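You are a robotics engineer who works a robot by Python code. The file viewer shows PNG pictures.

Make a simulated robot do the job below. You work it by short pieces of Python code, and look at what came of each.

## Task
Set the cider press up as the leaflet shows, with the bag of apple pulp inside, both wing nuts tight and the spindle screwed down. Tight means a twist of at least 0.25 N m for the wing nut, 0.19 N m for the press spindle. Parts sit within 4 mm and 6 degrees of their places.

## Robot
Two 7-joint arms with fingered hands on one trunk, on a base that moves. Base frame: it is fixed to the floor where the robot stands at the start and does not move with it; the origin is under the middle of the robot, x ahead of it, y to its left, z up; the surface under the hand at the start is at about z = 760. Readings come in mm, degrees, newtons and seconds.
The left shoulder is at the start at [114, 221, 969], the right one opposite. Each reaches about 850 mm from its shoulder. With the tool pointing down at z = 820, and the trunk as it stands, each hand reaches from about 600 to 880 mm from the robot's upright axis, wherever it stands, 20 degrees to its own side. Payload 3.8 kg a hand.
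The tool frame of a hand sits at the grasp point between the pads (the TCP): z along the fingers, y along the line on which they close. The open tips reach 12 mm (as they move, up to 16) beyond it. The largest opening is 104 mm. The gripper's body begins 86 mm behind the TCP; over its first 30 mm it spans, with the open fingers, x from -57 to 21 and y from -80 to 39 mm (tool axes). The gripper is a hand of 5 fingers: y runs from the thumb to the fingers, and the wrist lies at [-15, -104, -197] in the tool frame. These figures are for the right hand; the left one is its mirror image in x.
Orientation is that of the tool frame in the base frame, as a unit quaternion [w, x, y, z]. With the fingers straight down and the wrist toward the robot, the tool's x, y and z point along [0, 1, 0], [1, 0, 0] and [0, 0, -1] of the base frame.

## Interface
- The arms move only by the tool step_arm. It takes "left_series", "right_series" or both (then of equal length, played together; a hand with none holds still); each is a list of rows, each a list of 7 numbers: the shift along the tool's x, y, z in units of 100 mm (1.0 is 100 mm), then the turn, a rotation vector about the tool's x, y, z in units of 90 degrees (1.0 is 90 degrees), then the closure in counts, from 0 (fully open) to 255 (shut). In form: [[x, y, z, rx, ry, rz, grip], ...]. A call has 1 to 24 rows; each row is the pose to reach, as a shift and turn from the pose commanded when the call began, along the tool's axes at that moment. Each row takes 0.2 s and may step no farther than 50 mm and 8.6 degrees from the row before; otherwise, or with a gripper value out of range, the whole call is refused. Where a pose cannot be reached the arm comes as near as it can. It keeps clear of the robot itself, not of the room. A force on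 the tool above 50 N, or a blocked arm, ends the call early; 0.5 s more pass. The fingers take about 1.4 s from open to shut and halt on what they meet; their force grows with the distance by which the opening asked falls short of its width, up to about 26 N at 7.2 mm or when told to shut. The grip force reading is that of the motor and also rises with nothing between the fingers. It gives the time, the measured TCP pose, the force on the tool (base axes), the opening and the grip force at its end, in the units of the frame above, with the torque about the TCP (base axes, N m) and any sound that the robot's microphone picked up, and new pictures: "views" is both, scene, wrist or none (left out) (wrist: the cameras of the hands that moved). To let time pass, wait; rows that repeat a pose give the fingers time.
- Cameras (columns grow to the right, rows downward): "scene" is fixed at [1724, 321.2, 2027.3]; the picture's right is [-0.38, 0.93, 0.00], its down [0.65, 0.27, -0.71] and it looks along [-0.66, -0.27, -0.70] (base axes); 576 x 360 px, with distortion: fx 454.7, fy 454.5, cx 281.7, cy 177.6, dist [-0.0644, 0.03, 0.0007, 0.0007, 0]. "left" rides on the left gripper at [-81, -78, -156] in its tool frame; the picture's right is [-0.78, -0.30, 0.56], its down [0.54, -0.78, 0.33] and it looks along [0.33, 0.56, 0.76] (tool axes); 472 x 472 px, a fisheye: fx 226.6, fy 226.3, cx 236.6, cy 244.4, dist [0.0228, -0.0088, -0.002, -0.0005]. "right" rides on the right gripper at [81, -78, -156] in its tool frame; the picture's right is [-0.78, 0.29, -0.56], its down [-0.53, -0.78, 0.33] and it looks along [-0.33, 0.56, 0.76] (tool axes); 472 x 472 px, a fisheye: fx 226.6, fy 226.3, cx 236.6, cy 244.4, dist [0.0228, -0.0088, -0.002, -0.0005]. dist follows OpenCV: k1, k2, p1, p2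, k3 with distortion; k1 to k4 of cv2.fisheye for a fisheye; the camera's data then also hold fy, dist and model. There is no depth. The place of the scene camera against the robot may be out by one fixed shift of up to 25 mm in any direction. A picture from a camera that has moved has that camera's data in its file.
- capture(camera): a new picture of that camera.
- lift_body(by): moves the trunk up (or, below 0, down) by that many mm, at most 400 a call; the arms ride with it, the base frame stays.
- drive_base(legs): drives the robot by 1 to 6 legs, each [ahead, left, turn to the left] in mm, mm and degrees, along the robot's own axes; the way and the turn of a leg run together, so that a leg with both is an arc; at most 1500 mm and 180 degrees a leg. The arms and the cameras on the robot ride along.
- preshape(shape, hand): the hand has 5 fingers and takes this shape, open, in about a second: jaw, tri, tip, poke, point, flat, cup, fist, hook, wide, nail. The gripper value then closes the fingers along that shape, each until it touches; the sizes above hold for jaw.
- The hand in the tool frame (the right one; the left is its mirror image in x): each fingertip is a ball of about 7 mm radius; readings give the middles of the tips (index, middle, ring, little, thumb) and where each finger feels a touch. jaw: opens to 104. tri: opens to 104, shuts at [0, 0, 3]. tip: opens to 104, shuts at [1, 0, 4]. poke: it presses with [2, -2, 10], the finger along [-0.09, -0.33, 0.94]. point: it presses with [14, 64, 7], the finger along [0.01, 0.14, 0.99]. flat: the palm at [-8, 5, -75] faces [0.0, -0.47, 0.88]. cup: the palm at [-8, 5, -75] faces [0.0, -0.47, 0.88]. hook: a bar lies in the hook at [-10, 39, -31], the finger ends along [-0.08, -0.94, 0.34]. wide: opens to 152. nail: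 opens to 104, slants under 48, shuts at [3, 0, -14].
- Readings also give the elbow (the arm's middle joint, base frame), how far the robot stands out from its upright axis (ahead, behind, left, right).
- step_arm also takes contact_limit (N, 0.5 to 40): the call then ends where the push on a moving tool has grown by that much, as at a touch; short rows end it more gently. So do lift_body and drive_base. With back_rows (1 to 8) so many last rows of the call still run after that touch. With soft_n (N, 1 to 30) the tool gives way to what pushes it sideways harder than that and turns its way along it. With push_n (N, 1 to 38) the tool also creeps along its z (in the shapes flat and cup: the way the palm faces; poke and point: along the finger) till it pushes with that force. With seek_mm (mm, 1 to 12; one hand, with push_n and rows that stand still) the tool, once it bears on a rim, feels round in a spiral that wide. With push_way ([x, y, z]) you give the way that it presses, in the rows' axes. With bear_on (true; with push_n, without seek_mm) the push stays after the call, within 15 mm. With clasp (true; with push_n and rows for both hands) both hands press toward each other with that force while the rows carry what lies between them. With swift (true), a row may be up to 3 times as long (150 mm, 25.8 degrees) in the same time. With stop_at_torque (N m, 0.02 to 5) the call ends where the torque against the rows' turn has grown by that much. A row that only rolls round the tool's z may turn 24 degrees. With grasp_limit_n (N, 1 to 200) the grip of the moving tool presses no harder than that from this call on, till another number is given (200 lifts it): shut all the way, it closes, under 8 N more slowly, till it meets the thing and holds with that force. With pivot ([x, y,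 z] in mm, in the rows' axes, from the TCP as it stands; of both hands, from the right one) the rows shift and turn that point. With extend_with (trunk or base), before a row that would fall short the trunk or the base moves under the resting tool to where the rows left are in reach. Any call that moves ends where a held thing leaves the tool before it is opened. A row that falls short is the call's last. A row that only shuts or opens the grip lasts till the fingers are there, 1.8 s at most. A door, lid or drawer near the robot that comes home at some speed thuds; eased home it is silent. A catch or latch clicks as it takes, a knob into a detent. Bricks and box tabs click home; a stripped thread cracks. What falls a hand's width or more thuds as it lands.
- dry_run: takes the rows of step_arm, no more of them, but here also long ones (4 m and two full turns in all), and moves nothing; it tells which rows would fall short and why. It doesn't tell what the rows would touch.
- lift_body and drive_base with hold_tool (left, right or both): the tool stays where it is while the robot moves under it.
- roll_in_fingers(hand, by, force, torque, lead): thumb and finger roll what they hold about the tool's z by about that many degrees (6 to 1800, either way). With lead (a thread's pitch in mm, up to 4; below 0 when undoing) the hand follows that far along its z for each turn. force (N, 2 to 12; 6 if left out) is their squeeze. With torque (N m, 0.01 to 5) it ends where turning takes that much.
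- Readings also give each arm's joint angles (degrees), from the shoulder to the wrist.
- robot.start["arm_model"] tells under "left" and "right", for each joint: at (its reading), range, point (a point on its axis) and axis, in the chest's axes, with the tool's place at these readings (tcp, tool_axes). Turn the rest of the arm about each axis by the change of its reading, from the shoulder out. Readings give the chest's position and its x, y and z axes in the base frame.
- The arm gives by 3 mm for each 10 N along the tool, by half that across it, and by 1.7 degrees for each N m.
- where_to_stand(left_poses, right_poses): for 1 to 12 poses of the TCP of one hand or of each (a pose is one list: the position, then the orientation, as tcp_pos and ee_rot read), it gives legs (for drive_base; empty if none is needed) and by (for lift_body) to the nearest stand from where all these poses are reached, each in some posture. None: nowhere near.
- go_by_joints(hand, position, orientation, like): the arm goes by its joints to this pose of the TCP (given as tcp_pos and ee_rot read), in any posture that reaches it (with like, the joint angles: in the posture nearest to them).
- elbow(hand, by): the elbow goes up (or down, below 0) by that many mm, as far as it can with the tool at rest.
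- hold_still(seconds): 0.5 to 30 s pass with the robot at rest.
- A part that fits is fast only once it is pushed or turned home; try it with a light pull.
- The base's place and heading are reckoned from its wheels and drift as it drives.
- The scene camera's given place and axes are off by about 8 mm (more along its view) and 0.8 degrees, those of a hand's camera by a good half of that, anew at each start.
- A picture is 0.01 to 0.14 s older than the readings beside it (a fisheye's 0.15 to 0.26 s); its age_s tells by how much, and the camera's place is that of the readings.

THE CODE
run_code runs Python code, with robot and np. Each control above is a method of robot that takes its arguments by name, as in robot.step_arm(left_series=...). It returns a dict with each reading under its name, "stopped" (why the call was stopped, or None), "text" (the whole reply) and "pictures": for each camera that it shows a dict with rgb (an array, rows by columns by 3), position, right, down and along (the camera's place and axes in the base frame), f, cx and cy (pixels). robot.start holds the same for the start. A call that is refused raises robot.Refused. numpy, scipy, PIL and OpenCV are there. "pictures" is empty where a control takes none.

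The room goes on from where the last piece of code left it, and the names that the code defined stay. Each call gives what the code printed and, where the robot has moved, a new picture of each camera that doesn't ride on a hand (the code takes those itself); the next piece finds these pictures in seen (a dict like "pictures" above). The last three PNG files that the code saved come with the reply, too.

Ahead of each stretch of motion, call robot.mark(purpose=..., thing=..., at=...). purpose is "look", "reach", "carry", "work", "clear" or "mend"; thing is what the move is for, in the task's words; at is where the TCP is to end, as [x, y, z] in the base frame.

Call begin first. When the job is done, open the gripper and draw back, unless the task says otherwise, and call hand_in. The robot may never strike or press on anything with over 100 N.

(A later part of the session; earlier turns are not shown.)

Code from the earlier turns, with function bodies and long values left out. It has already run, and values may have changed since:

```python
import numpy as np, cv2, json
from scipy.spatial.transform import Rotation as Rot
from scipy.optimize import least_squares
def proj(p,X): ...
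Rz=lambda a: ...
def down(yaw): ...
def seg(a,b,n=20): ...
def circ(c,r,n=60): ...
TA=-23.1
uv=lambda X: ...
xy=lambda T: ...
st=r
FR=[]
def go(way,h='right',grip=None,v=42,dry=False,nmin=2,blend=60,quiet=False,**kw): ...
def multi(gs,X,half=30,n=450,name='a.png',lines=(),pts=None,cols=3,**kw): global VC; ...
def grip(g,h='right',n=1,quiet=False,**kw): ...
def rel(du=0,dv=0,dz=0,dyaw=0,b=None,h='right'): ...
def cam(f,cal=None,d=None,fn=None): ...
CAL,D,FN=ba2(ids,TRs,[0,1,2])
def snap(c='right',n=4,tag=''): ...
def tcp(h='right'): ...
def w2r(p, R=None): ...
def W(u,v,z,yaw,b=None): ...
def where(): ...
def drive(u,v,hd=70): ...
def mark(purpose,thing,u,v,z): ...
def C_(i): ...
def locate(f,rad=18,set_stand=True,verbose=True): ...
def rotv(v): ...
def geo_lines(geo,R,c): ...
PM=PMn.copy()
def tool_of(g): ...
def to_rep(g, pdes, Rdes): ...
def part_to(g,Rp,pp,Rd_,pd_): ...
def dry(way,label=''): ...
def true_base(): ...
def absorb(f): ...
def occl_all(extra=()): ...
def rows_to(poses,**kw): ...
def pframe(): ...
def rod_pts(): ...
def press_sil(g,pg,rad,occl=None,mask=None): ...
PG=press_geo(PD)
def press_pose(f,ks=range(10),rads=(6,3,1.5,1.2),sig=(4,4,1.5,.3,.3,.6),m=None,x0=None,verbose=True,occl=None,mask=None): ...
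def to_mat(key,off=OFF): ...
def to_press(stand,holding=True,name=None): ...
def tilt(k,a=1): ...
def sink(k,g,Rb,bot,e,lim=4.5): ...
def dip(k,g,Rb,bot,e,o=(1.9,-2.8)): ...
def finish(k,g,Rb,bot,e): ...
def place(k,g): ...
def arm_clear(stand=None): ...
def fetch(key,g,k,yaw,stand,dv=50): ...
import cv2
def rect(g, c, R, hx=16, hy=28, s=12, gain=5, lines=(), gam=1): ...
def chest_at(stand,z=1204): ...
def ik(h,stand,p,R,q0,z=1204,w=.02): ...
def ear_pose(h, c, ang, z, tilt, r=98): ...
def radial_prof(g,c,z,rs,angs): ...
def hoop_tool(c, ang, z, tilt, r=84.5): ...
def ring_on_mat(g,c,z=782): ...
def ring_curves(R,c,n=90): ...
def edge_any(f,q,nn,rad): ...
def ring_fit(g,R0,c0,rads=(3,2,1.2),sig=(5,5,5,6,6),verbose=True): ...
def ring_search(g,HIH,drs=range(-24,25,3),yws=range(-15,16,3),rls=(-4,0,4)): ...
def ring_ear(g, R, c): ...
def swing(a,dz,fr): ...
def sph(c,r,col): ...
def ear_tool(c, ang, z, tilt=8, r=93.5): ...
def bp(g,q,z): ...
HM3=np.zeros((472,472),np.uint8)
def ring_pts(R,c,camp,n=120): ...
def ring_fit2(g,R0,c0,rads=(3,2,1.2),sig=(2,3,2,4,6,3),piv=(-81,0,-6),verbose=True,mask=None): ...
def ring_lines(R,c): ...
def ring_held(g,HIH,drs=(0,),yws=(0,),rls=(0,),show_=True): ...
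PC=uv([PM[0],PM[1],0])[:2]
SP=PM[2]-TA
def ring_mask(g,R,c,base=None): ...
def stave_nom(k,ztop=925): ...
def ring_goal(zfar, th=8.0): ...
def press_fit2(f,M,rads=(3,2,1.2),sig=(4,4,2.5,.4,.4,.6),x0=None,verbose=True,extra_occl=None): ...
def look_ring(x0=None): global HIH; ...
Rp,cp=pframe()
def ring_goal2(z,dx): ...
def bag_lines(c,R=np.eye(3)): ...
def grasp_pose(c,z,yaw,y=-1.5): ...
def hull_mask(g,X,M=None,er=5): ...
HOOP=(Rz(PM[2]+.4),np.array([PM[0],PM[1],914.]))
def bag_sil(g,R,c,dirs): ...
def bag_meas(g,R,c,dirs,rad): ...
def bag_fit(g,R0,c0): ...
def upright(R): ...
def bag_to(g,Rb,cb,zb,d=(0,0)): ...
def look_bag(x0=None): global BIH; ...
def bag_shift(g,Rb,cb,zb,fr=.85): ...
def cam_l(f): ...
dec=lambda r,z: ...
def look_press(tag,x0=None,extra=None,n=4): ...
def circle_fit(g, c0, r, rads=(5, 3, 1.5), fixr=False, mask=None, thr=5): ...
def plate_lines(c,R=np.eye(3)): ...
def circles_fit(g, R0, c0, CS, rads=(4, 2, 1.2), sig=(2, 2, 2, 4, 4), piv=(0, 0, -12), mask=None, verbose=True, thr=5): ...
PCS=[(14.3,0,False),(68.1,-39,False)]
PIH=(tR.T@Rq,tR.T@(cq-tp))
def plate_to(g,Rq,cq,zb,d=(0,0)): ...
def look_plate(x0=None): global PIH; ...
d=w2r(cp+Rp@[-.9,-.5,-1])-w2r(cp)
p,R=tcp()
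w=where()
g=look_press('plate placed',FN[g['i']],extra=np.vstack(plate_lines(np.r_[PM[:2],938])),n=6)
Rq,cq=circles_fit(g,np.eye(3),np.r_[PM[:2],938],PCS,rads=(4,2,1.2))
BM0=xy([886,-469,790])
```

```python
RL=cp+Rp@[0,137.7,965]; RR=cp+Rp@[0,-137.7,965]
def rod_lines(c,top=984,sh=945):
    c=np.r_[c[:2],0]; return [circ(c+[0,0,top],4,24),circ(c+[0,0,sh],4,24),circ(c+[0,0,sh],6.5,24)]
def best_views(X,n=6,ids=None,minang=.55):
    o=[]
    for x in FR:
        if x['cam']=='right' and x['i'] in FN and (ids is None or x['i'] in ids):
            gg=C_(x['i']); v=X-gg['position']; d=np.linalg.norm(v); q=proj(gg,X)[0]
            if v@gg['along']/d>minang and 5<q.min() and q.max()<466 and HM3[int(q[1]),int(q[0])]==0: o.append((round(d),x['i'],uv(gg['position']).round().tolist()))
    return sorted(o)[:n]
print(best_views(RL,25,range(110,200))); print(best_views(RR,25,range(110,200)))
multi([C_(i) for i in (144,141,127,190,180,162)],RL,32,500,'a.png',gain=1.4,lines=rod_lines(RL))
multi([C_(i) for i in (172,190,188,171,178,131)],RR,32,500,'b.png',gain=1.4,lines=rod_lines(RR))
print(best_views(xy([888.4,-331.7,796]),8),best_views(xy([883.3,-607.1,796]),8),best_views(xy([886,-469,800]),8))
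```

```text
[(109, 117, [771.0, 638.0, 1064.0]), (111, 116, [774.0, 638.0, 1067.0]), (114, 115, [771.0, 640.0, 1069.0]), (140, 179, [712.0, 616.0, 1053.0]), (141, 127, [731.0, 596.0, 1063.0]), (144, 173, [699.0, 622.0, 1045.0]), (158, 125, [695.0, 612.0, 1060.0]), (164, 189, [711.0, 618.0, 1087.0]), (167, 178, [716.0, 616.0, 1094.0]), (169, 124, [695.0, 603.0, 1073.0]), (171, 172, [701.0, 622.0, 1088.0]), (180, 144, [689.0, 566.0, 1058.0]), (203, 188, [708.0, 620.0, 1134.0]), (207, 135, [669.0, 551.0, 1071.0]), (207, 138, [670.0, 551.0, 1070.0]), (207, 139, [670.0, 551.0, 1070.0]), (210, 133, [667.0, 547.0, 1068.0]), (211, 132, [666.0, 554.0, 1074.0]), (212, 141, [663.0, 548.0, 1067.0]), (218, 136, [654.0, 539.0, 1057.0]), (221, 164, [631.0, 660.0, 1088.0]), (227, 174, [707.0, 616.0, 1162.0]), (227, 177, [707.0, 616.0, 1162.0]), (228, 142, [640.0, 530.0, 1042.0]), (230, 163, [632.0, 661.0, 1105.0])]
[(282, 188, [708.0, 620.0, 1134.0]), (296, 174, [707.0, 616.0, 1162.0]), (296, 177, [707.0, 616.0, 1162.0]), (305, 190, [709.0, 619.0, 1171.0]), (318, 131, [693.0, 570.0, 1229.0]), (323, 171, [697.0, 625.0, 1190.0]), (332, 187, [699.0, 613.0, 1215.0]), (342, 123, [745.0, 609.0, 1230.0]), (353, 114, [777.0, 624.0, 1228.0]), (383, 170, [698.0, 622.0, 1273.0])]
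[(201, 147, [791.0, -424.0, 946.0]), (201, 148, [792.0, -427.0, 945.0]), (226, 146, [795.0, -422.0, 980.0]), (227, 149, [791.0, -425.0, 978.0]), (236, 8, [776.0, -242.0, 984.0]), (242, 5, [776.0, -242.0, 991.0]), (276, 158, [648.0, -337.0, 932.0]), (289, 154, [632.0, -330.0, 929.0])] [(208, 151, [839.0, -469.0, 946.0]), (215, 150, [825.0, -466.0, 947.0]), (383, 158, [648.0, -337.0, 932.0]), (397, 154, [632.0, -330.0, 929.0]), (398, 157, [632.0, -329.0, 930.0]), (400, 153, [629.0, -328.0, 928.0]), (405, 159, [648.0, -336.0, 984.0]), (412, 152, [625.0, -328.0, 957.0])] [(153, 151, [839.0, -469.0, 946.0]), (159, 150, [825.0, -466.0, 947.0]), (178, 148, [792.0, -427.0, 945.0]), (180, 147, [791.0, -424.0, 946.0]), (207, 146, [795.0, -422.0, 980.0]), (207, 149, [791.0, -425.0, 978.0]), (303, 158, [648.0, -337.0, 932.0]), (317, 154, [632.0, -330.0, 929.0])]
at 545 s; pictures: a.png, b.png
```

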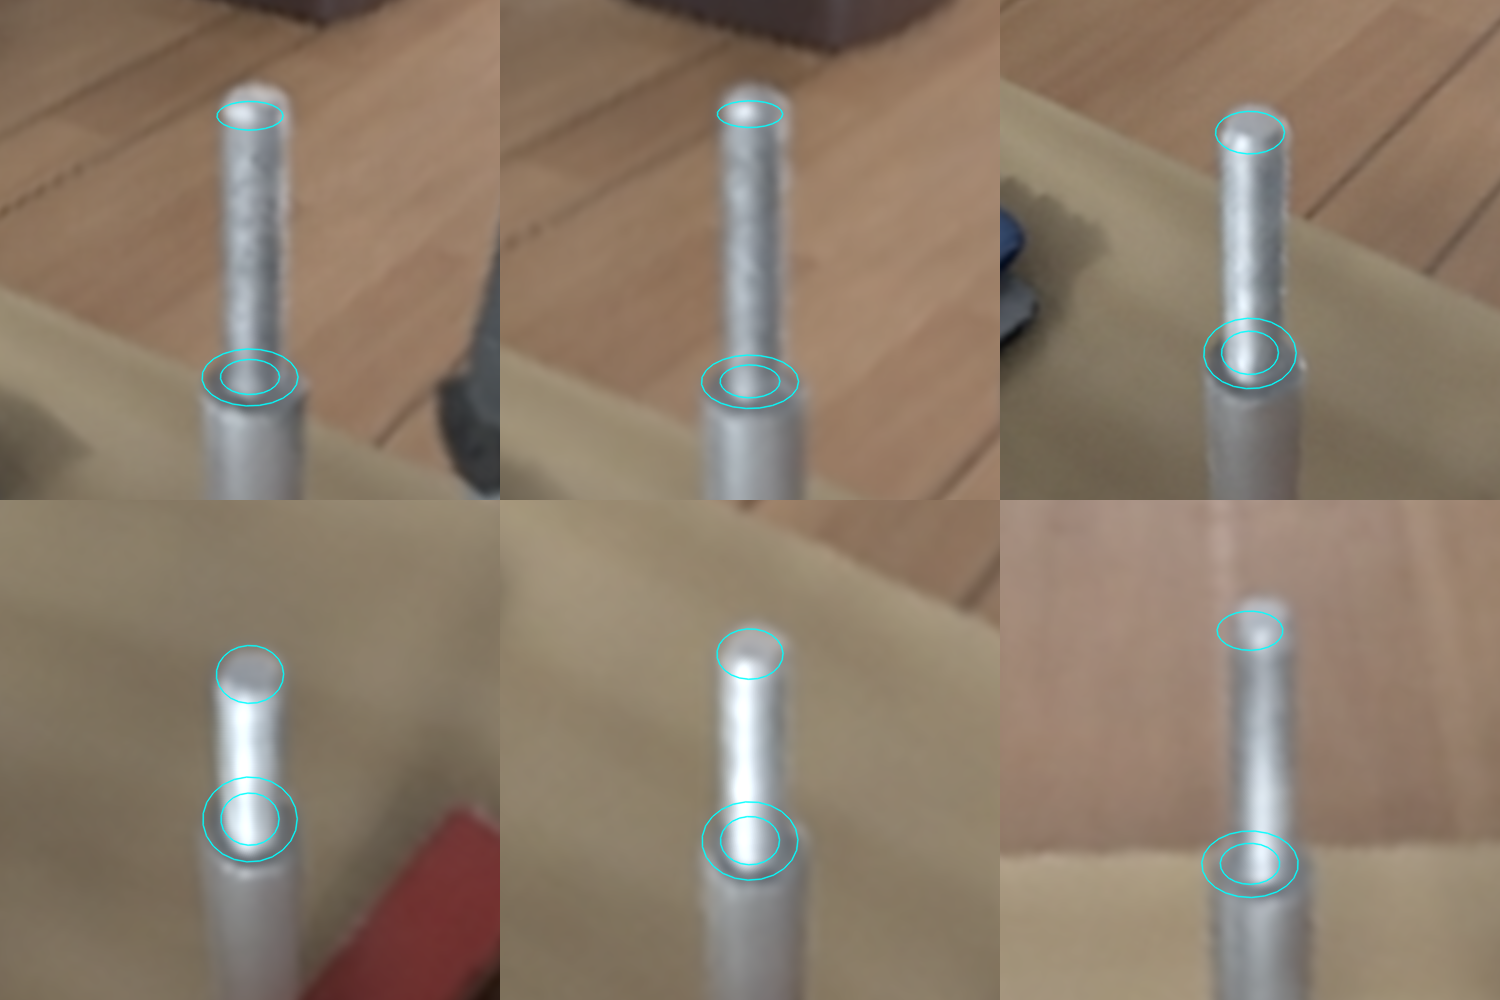

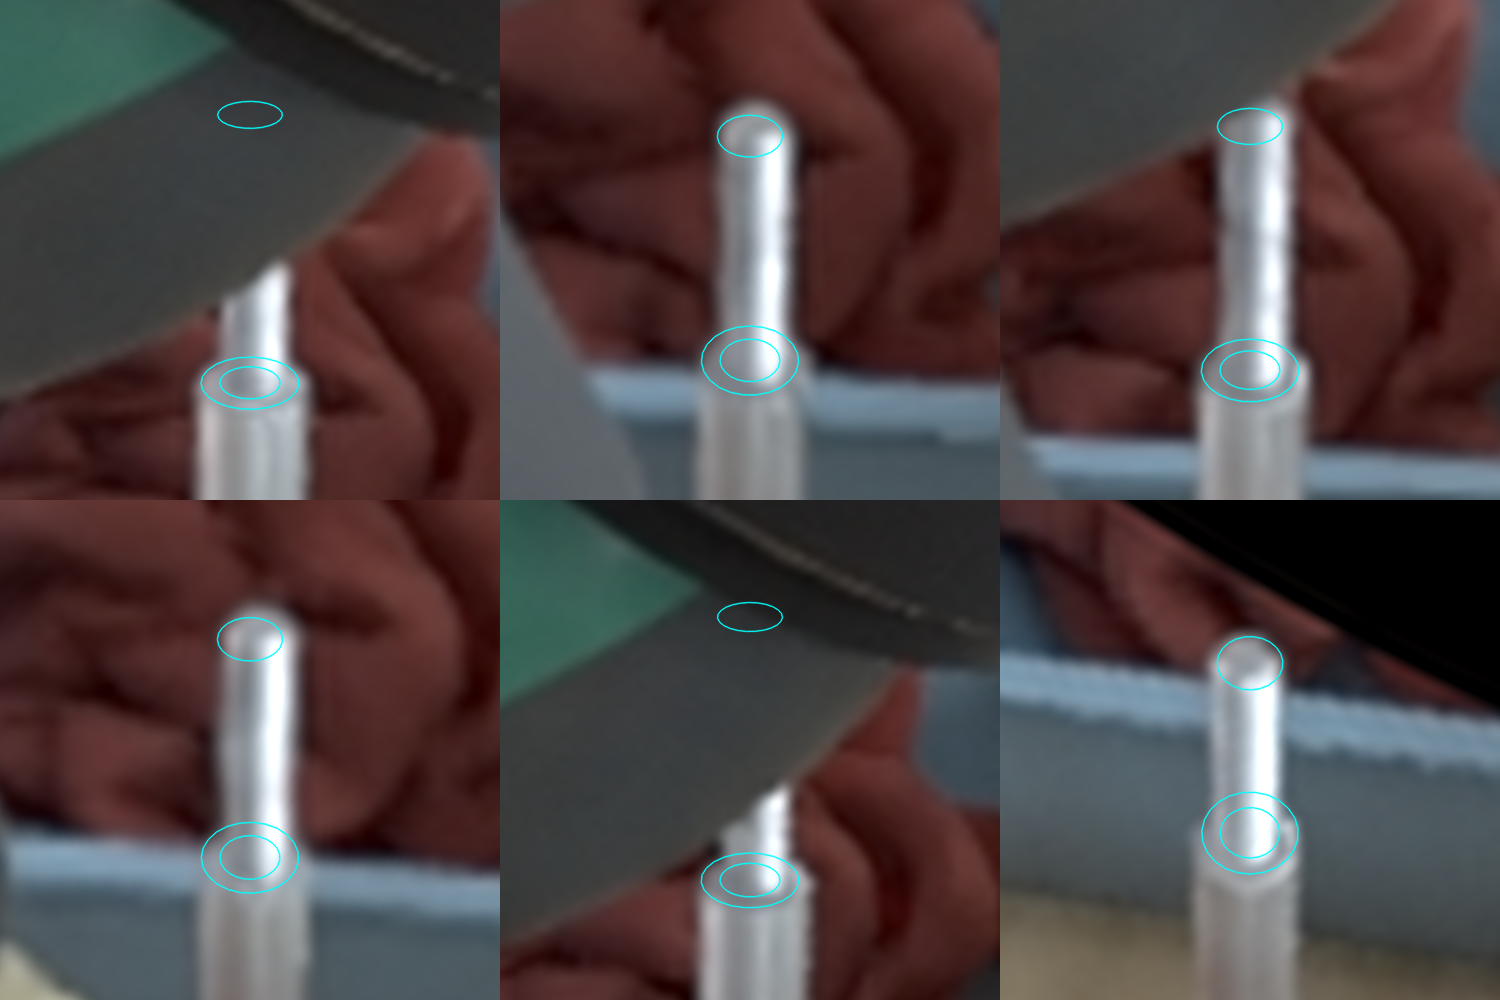

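```python
HA_=xy([888.4,-331.7,796]); HB_=xy([883.3,-607.1,796]); HN=(HA_+HB_)/2
multi([C_(i) for i in (147,146,5,151,150,151)],np.array([HA_,HA_,HA_,HB_,HB_,HN]),30,500,'a.png',gain=2.4)
multi([C_(i) for i in (147,146,154,157,158,145)],np.array([HN,HN,HA_,HB_,HN,HN])+[0,0,-6],40,500,'b.png',gain=2.4)
```

```text
at 545 s; pictures: a.png, b.png
```

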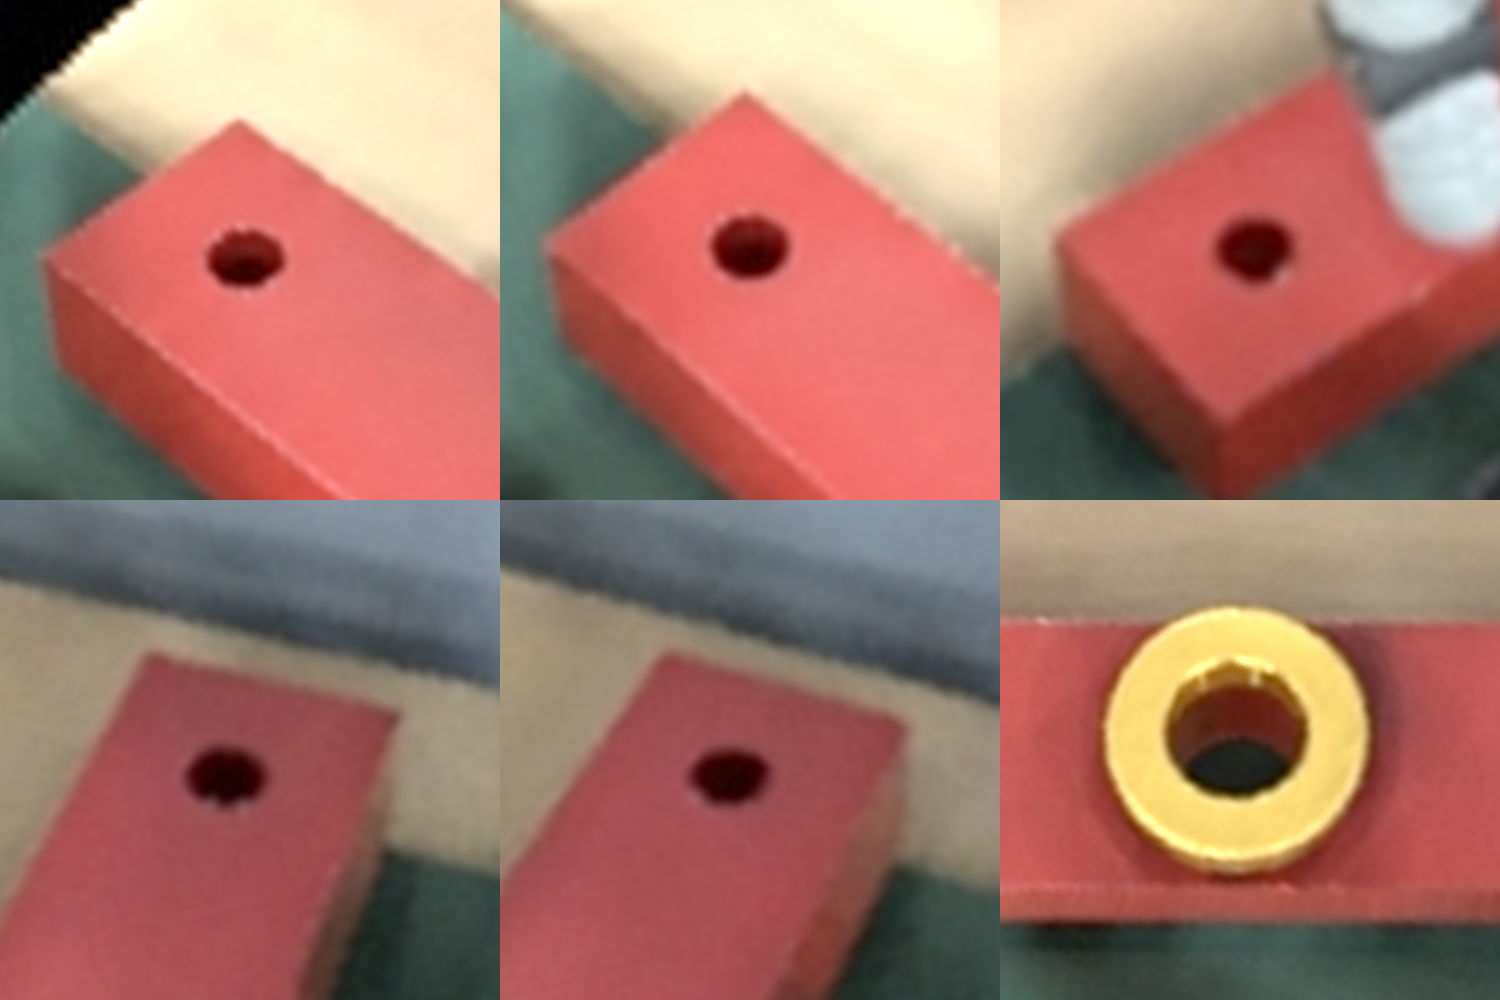

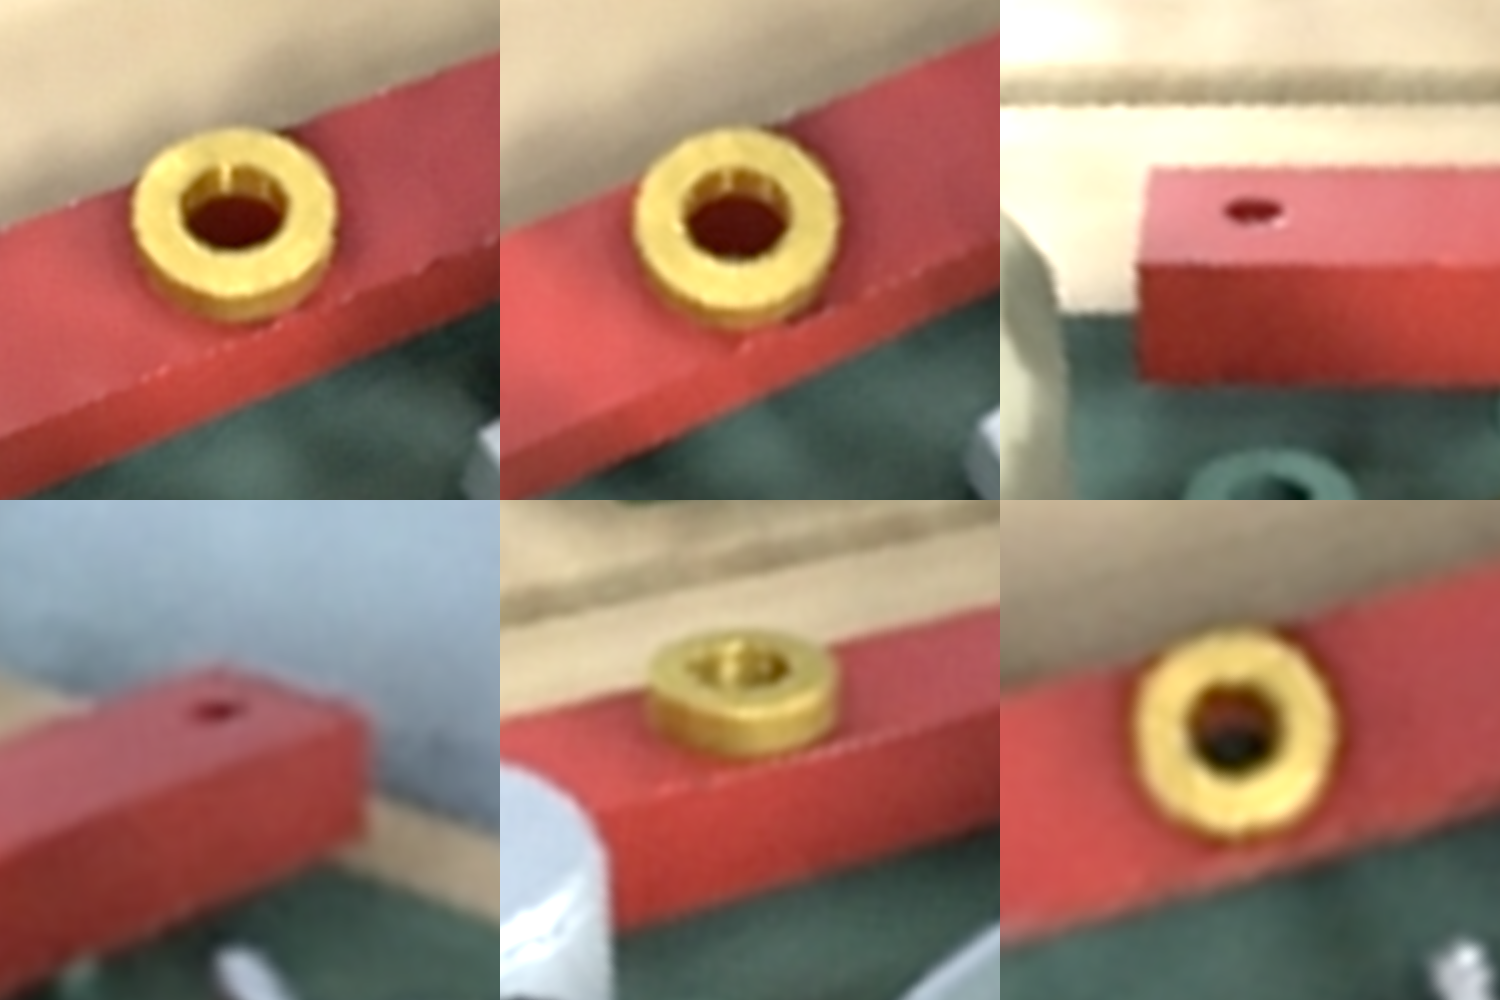

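```python
def beam_model(D,eye):
    # beam frame: origin on the top face under the nut; x across, y along; D: half length, half width, height, hole y, hole r, nut r, bore r, nut height
    hl,hw,h,hy,hr,nr,br,nh=D; L=[];Tn=[];W_=[]
    def line(a,b,step=4,w=1):
        a=np.array(a,float); b=np.array(b,float); n=max(2,int(np.linalg.norm(b-a)/step)); n={True:n}[True]
        return a,b,w
    def add(a,b,n,w=1):
        a=np.array(a,float); b=np.array(b,float); t=(np.arange(n)+1.5)/(n+2); L.append(a+t[:,None]*(b-a)); Tn.append(np.tile((b-a)/np.linalg.norm(b-a),(n,1))); W_.append(np.full(n,w))
    def addc(c,r,n,w=1):
        a=np.arange(n)*2*np.pi/n; L.append(np.array(c)+r*np.c_[np.cos(a),np.sin(a),0*a]); Tn.append(np.c_[-np.sin(a),np.cos(a),0*a]); W_.append(np.full(n,w))
    for s in (1,-1):
        vis=s*eye[0]>16.5+15
        for e in (1,-1): add([s*hw,e*24,0],[s*hw,e*hl,0],32,.5 if s*eye[0]>16.5 else 1)
        if vis: add([s*hw,-hl,-h],[s*hw,hl,-h],76)
        vise=s*eye[1]>154+15
        add([-hw,s*hl,0],[hw,s*hl,0],10)
        if vise: add([-hw,s*hl,-h],[hw,s*hl,-h],10)
        for e in (1,-1):
            if (s*eye[0]>16.5)!=(e*eye[1]>154) and (vis or e*eye[1]>169): add([s*hw,e*hl,0],[s*hw,e*hl,-h],5)
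        addc([0,s*hy,0],hr,16)
    addc([0,0,nh],nr,36,.7); addc([0,0,nh],br,20,.5)
    return np.vstack(L),np.vstack(Tn),np.concatenate(W_)
BD=np.array([154.7,16.5,22,137.7,4.6,15,8.2,7.5])
def model_obs(g,model,R,c,rad,mask,thr=5):
    eye=R.T@(g['position']-c); L,Tn,w=model(eye); X=L@R.T+c; q0=proj(g,X); t=proj(g,X+.3*Tn@R.T)-q0; t/=np.linalg.norm(t,axis=1,keepdims=True); nn=np.c_[t[:,1],-t[:,0]]
    q,sc=edge_any(FR[g['i']],q0,nn,rad); qi=np.clip(q0.round().astype(int),0,471)
    ok=(sc>thr)&(mask[qi[:,1],qi[:,0]]==0)&(np.linalg.norm(q0-[236.6,244.4],axis=1)<226)&(q0.max(1)<466)
    return eye,ok,q[ok],nn[ok],(w*np.sqrt(np.minimum(sc,25)/25))[ok]
def model_fit(g,model,R0,c0,sig,rads=(4,2,1.2),piv=(0,0,0),mask=None,verbose=True):
    mask=HM3 if mask is None else mask; x=np.zeros(6); sig=np.array(sig,float); piv=np.array(piv,float)
    def unp(x): R=R0@rotv(x[3:]); return R,c0+R0@(x[:3]+piv)-R@piv
    for rad in rads:
        eye,ok,q,nn,w=model_obs(g,model,*unp(x),rad,mask); L=model(eye)[0][ok]
        def fun(x):
            R,c=unp(x); e=((proj(g,L@R.T+c)-q)*nn).sum(1)/max(.35,rad/4); return np.r_[w*np.sign(e)*np.sqrt(2*np.log1p(e*e/2)),2*x/sig]
        sol=least_squares(fun,x,x_scale=np.minimum(sig,1)); x=sol.x
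    R,c=unp(x); e=np.abs(sol.fun[:-6]/w); score=float((w*w*(e<1)).sum())
    if verbose: print('fit',x.round(2),'n',ok.sum(),'med',round(float(np.median(e))*.35,2),'score',round(score,1))
    return R,c,score
ids=(145,146,147,150,151,158,154); Rb0=Rz(TA-1.06); PS={}
for i in ids:
    PS[i]=model_fit(C_(i),lambda e:beam_model(BD,e),Rb0,HN,(4,4,3,.3,.3,1),rads=(5,3,2,1.2))[:2]; print(i,uv(PS[i][1]).round(1))
for it in range(2):
    O={i:model_obs(C_(i),lambda e:beam_model(BD,e),*PS[i],1.5,HM3) for i in ids}; G_={i:C_(i) for i in ids}
    def fun(x):
        D=BD+x[:8]; r=[x[:8]/np.array([3,3,3,.01,1,1,1,2])]
        for j,i in enumerate(ids):
            y=x[8+6*j:14+6*j]; R=PS[i][0]@rotv(y[3:]); c=PS[i][1]+y[:3]; eye,ok,q,nn,w=O[i]; e=((proj(G_[i],beam_model(D,eye)[0][ok]@R.T+c)-q)*nn).sum(1)/.35
            r+=[w*np.sign(e)*np.sqrt(2*np.log1p(e*e/2)),y/np.array([2,2,2,.2,.2,.5])]
        return np.concatenate(r)
    x=least_squares(fun,np.zeros(8+6*len(ids))).x; BD=BD+x[:8]; print(BD)
    for j,i in enumerate(ids): y=x[8+6*j:14+6*j]; PS[i]=(PS[i][0]@rotv(y[3:]),PS[i][1]+y[:3])
for i in ids: print(i,uv(PS[i][1]).round(1),Rot.from_matrix(Rz(TA).T@PS[i][0]).as_rotvec(degrees=True))
def beam_lines(R,c):
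    hl,hw,h,hy,hr,nr,br,nh=BD; rect=lambda z:np.vstack([seg([-hw,-hl,z],[hw,-hl,z]),seg([hw,-hl,z],[hw,hl,z]),seg([hw,hl,z],[-hw,hl,z]),seg([-hw,hl,z],[-hw,-hl,z])])
    return [l@R.T+c for l in (rect(0),rect(-h),circ([0,hy,0],hr),circ([0,-hy,0],hr),circ([0,0,nh],nr),circ([0,0,nh],br))]
```

```text
fit [ 0.88  2.07 -3.26  0.08  0.15 -0.46] n 286 med 0.25 score 106.3
145 [ 886.8 -467.4  792.7]
fit [-0.55  2.   -0.38 -0.2   0.11 -0.46] n 214 med 0.33 score 63.8
146 [ 885.3 -467.4  795.6]
fit [-1.06  2.89  0.66 -0.13 -0.    0.24] n 189 med 0.17 score 73.1
147 [ 884.8 -466.5  796.7]
fit [-1.54  2.    2.64 -0.29 -0.02  0.24] n 194 med 0.19 score 79.6
150 [ 884.3 -467.4  798.6]
fit [-0.68  1.39  2.2  -0.35 -0.09  0.36] n 197 med 0.2 score 79.8
151 [ 885.2 -468.   798.2]
fit [ 3.11 -0.69 -1.04  0.02 -0.23  0.62] n 301 med 0.19 score 139.6
158 [ 888.9 -470.1  795. ]
fit [ 3.54  0.14 -0.01  0.06 -0.18  0.83] n 288 med 0.19 score 129.2
154 [ 889.4 -469.3  796. ]
[155.82  16.82  22.23 137.7    4.34  15.11   8.15   7.82]
[156.05  16.96  22.25 137.7    4.44  15.18   8.19   7.98]
145 [ 887.8 -467.7  789.8] [ 0.1   0.39 -1.54]
146 [ 886.1 -467.4  794.5] [-0.6   0.02 -1.72]
147 [ 886.7 -467.4  793.4] [-0.48 -0.24 -1.03]
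150 [ 885.5 -467.5  795.5] [-0.95 -0.39 -1.04]
151 [ 886.1 -468.   795. ] [-1.07 -0.53 -0.83]
158 [ 891.6 -471.   793.4] [-0.18 -0.5  -0.74]
154 [ 892.3 -470.3  794.5] [-0.14 -0.37 -0.55]
at 545 s; pictures: none, as the robot has not moved
```

```python
BC=np.array([886.2,-467.6]); S=(30,-480); b=true_base(); t=BC-S+b[:2]
way=[W(*t,1020,-1)]; dry(way+[W(*t,786,-1)])
mark('reach','beam',*BC,787)
go(way,grip=130,quiet=True); print(st['stopped'],st['right_joint angles'],st['right_opening']); arm_clear()
drive(*S); f=snap(tag='mat beam',n=4); locate(f,rad=25); g=C_(f['i']); print(where(),true_base())
bmodel=lambda e:beam_model(BD,e)
Rm,cm,_=model_fit(g,bmodel,Rb0,xy([*BC,795]),(6,6,2,.3,.3,1.5),rads=(7,4,2,1.2)); print(uv(cm))
multi([g],cm,200,1000,'a.png',gain=1.8,lines=beam_lines(Rm,cm))
```

```text
8 every row is in reach
None [-7.4, 65.9, 51.3, 72.7, 34.9, -82.5, 29.0] 50.9
elbow [ 468.  268. 1096.] to leaflet 182 lowest over table 1096
t 551.7 stop None | uv [ 971.1 -325.4 1013.4] yaw 8.0 zaxis [-0.01  0.   -1.  ] F [-0.4, 0.7, 0.2] T [0.01, 0.03, -0.02] open 50.9 gf 0.1
   q [-7.4, 65.9, 51.2, 72.7, 34.7, -82.5, 29.2] elbow [ 620. -538. 1092.] base [-71.6, -483.2, 55.8] chestz 1196.2
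base [ 123.72 -472.55   78.9 ] sid 29
frame 191 inl 165 near 19 med 0.51 drift [-133.73 -106.03   -9.05] fn [ 0.    0.    1.08  0.01 -0.06 -0.  ]
[ 890.   -475.81 1013.04   -1.1 ] [  29.71 -487.42   69.85]
fit [ 1.48 -2.59 -3.32  0.05  0.1   0.25] n 269 med 0.19 score 132.4
[ 887.63 -470.22  791.68]
at 552 s; pictures: scene, a.png
```

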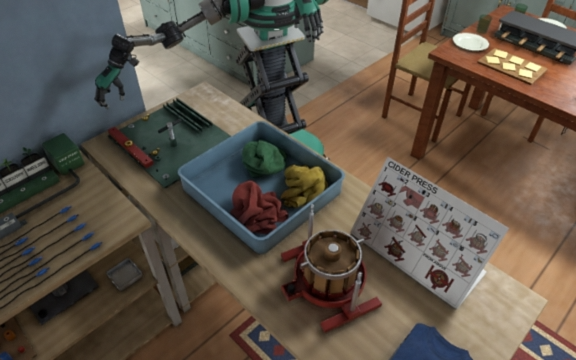

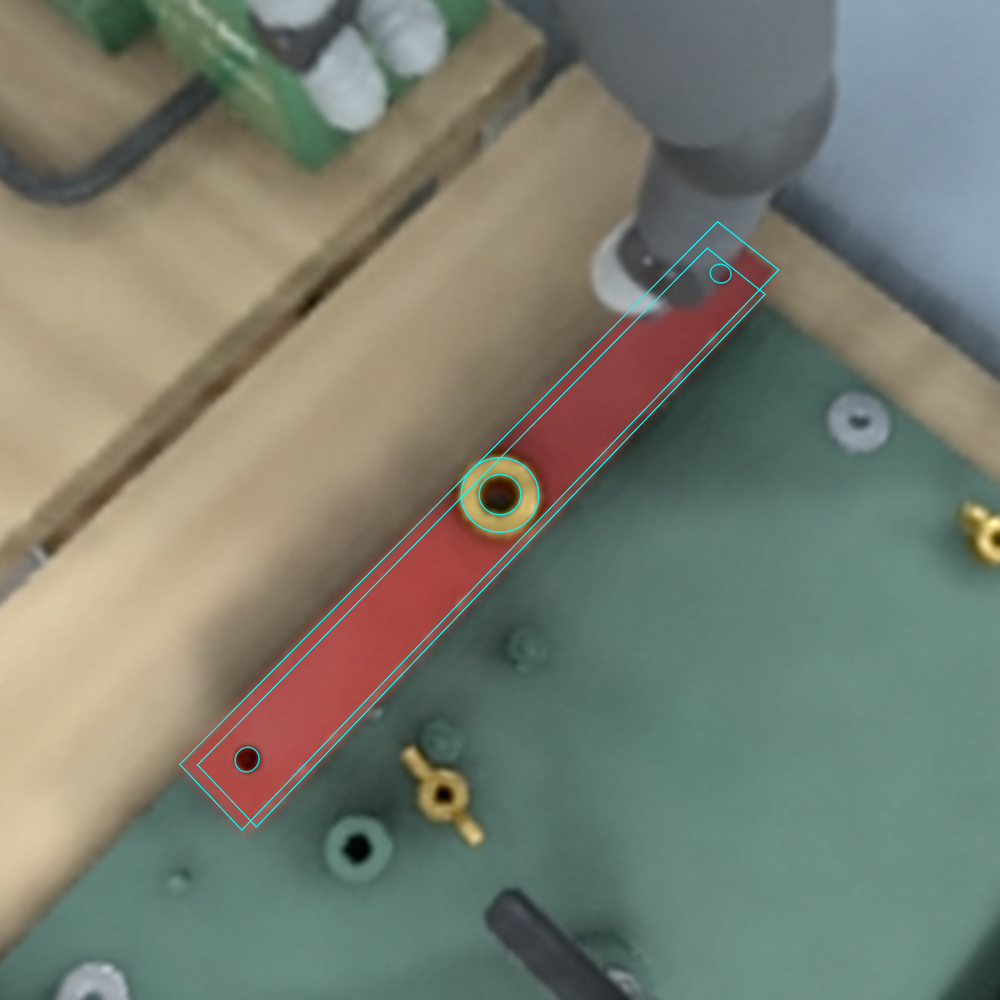

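```python
RB2T=Rz(-TA).T@down(TA)   # tool axes in the beam's frame (beam x = tool y)
RB2T=Rz(TA).T@down(TA)
def beam_grasp(Rm,cm,dz,y=-2):
    Rl=Rz(np.degrees(np.arctan2(Rm[1,0],Rm[0,0]))); R=Rl@RB2T; return cm+[0,0,dz]-R@[0,y,0],R
go([to_rep(g,*beam_grasp(Rm,cm,34))],v=36,quiet=True); print(st['stopped'],st['right_joint angles'])
f=snap(tag='beam hover',n=4); FN[f['i']]=FN[g['i']].copy(); g=C_(f['i']); tp,tR=tool_of(g)
Rm,cm,_=model_fit(g,bmodel,Rm,cm,(5,5,4,.6,.6,1),rads=(7,4,2,1.2)); print(uv(cm),Rm.T@(tp-cm),Rot.from_matrix(RB2T.T@Rm.T@tR).as_rotvec(degrees=True))
multi([g],cm+Rm@[0,30,0],130,1000,'a.png',gain=1.8,lines=beam_lines(Rm,cm))
```

```text
None [-5.0, 54.0, 37.1, 64.0, 29.1, -60.3, 32.9]
fit [-1.    1.48  4.91  0.05  0.37  0.1 ] n 227 med 0.19 score 110.3
[ 886.66 -468.73  796.6 ] [ 3.    0.32 36.29] [-0.61 -0.02 -0.11]
at 554 s; pictures: scene, a.png
```

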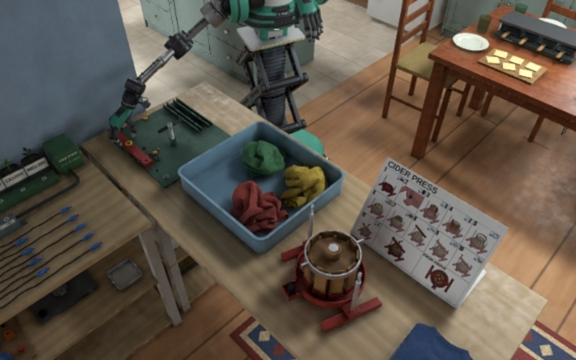

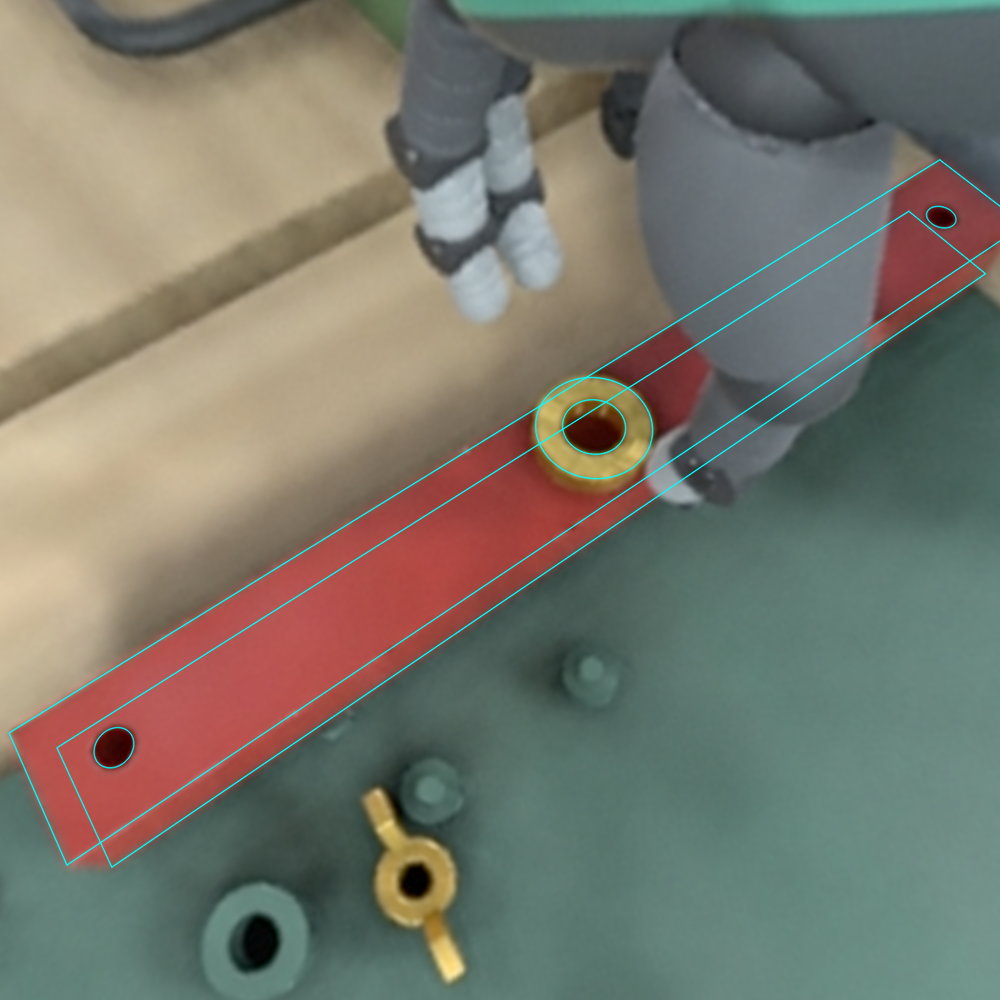

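```python
go([to_rep(g,*beam_grasp(Rm,cm,-3,y=0))],v=14,quiet=True); print(st['right_force'],st.get('right_touch'))
grip(255,grasp_limit_n=16,n=2)
f=snap(tag='beam gripped',n=4); FN[f['i']]=FN[g['i']].copy(); g=C_(f['i']); tp,tR=tool_of(g)
Rm,cm,_=model_fit(g,bmodel,Rm,cm,(3,3,3,1,1.5,1.5),rads=(5,3,2,1.2)); print(uv(cm),Rm.T@(tp-cm),Rot.from_matrix(RB2T.T@Rm.T@tR).as_rotvec(degrees=True)); MIH=(tR.T@Rm,tR.T@(cm-tp))
multi([g],cm+Rm@[0,20,0],150,1000,'a.png',gain=1.8,lines=beam_lines(Rm,cm))
```

```text
[-0.6, 0.5, -0.2] None
t 557.3 stop None | uv [ 966.2 -321.3  791.8] yaw 8.1 zaxis [-0.  0. -1.] F [0.7, 1.6, 0.6] T [0.04, 0.02, 0.01] open 28.8 gf 15.8
   q [-2.8, 51.6, 33.7, 59.9, 27.1, -55.6, 33.8] elbow [ 587. -527. 1022.] base [-71.5, -483.1, 55.8] chestz 1196.0
   >> right_touch: [[9.2, 15.3, 4.2], [-8.8, 15.3, 2.8], -, -, [0.2, -19.8, 3.0]]
   >> right joints allow a turn about the tool's z of: [60.0, -50.0]
   tips [8.6, 20.5, 4.1] [-9.2, 19.9, 3.4] [1.0, -24.2, 3.2]
fit [-0.91 -1.29 -0.14  0.1  -0.51  0.03] n 177 med 0.19 score 75.1
[ 885.73 -470.01  796.46] [-0.62  0.64 -3.2 ] [-0.04 -0.04  0.33]
at 557 s; pictures: scene, a.png
```

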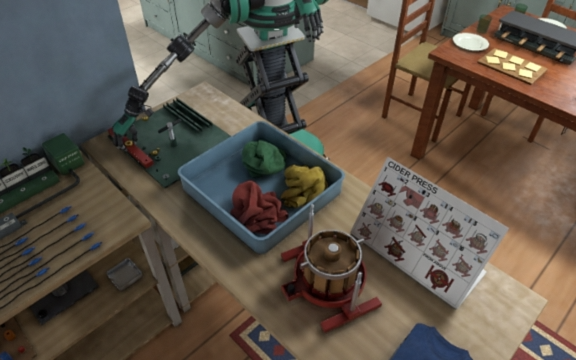

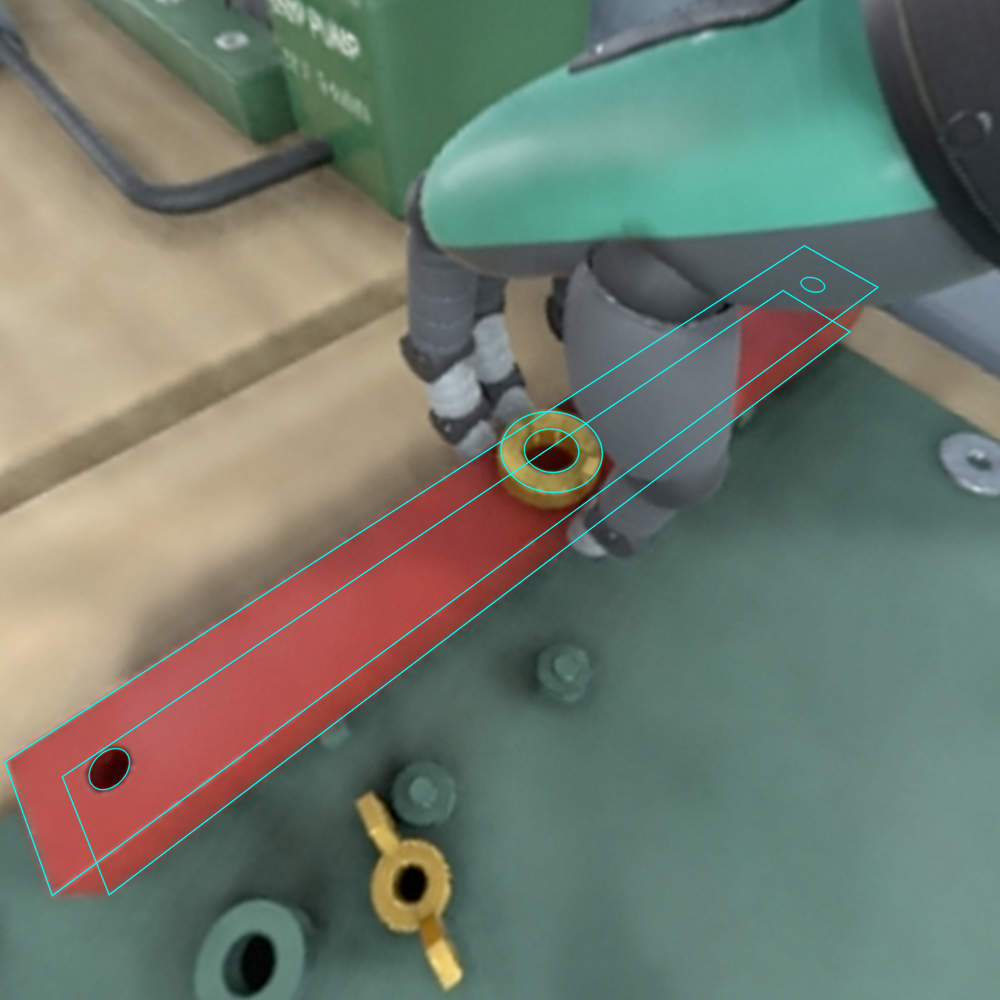

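```python
mark('carry','beam',*PC,962)
S=(-20,430); b=true_base(); t=PC-S+b[:2]
way=[rel(dz=140,b=35),W(*t,1050,SP)]; dry(way+[W(*t,960,SP)])
go(way,v=30,quiet=True); print(st['stopped'],st['right_force'],st['right_ft_torque'],st.get('right_touch'),st['right_joint angles']); d,zl=arm_clear(S); assert d>120 and st['right_touch'][4] is not None
f=snap(tag='beam lifted',n=2); g=cam(f); tp,tR=tool_of(g)
Rm,cm,sc=model_fit(g,bmodel,tR@MIH[0],tp+tR@MIH[1],(2,2,2,3,3,3),rads=(8,5,3,2,1.2),piv=(0,0,-9)); MIH=(tR.T@Rm,tR.T@(cm-tp)); print(uv(cm+Rm@[0,156,-22]),uv(cm+Rm@[0,-156,-22]))
assert sc>45 and min((cm+Rm@[0,s*156,-22])[2] for s in (1,-1))>1005
drive(*S); f=snap(tag='press beam',n=4); g=cam(f); tp,tR=tool_of(g)
Rm,cm,sc=model_fit(g,bmodel,tR@MIH[0],tp+tR@MIH[1],(2,2,2,3,3,3),rads=(6,3,2,1.2),piv=(0,0,-9)); MIH=(tR.T@Rm,tR.T@(cm-tp))
def beam_mask(g,Rm,cm,M=None):
    M=(1-HM3).astype(np.uint8) if M is None else M
    for y in range(-156,156,26): M=hull_mask(g,np.array([[x,y+e,z] for x in (-17,17) for e in (0,26) for z in (0,-22.3)])@Rm.T+cm,M,er=1)
    return cv2.erode(M,np.ones((5,5),np.uint8))
M=beam_mask(g,Rm,cm)
FN[f['i']],_=press_pose(f,ks=[],rads=(18,4,3,1.5,1.2),sig=(25,25,1.5,.2,.2,1.5),occl=occl_all(),mask=M); absorb(f); g=C_(f['i']); print(where(),true_base()); tp,tR=tool_of(g); Rm,cm=tR@MIH[0],tp+tR@MIH[1]
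multi([g],np.r_[PM[:2],960],190,1100,'a.png',gain=2,lines=ring_lines(*HOOP)[:2]+geo_lines(PG[1:3],*pframe())+beam_lines(Rm,cm)+rod_lines(RL,985,943)+rod_lines(RR,985,943))
```

```text
8 every row is in reach
None [0.4, 0.4, -6.0] [0.02, -0.04, -0.01] [[7.3, 15.9, 3.6], [-9.5, 16.1, 3.4], None, None, [-0.7, -17.8, 3.3]] [2.4, 72.2, 31.4, 86.2, 31.8, -102.1, 62.7]
elbow [ 476.  315. 1117.] to leaflet 157 lowest over table 1117
fit [ 0.2  -0.41 -1.23 -1.47 -0.47 -0.15] n 195 med 0.17 score 111.6
[ 872.77 -246.41 1024.52] [ 770.87 -541.12 1035.  ]
t 567.2 stop None | uv [ 678.9  660.1 1053.6] yaw -9.5 zaxis [-0.01 -0.   -1.  ] F [-0.9, 0.2, -6.5] T [-0.03, 0.0, 0.01] open 27.0 gf 16.3
   q [2.5, 71.9, 31.7, 86.3, 31.5, -102.1, 62.6] elbow [ 424.  402. 1119.] base [94.5, 433.9, 56.5] chestz 1201.6
   >> right_touch: [[8.4, 15.8, 4.5], [-7.0, 16.0, 4.4], -, -, [0.3, -18.0, 2.7]]
base [-83.31 436.19  79.6 ] sid 30
fit [-0.04  0.47  0.09  0.66  1.63  0.71] n 191 med 0.19 score 102.6
frame 195 fn [ -7.76 -18.97  -0.29  -0.15   0.09  -0.32] n 155 0 med 0.1
[ 752.42  523.08 1053.7   -18.98] [-35.86 426.42  70.23]
at 567 s; pictures: scene, a.png
```

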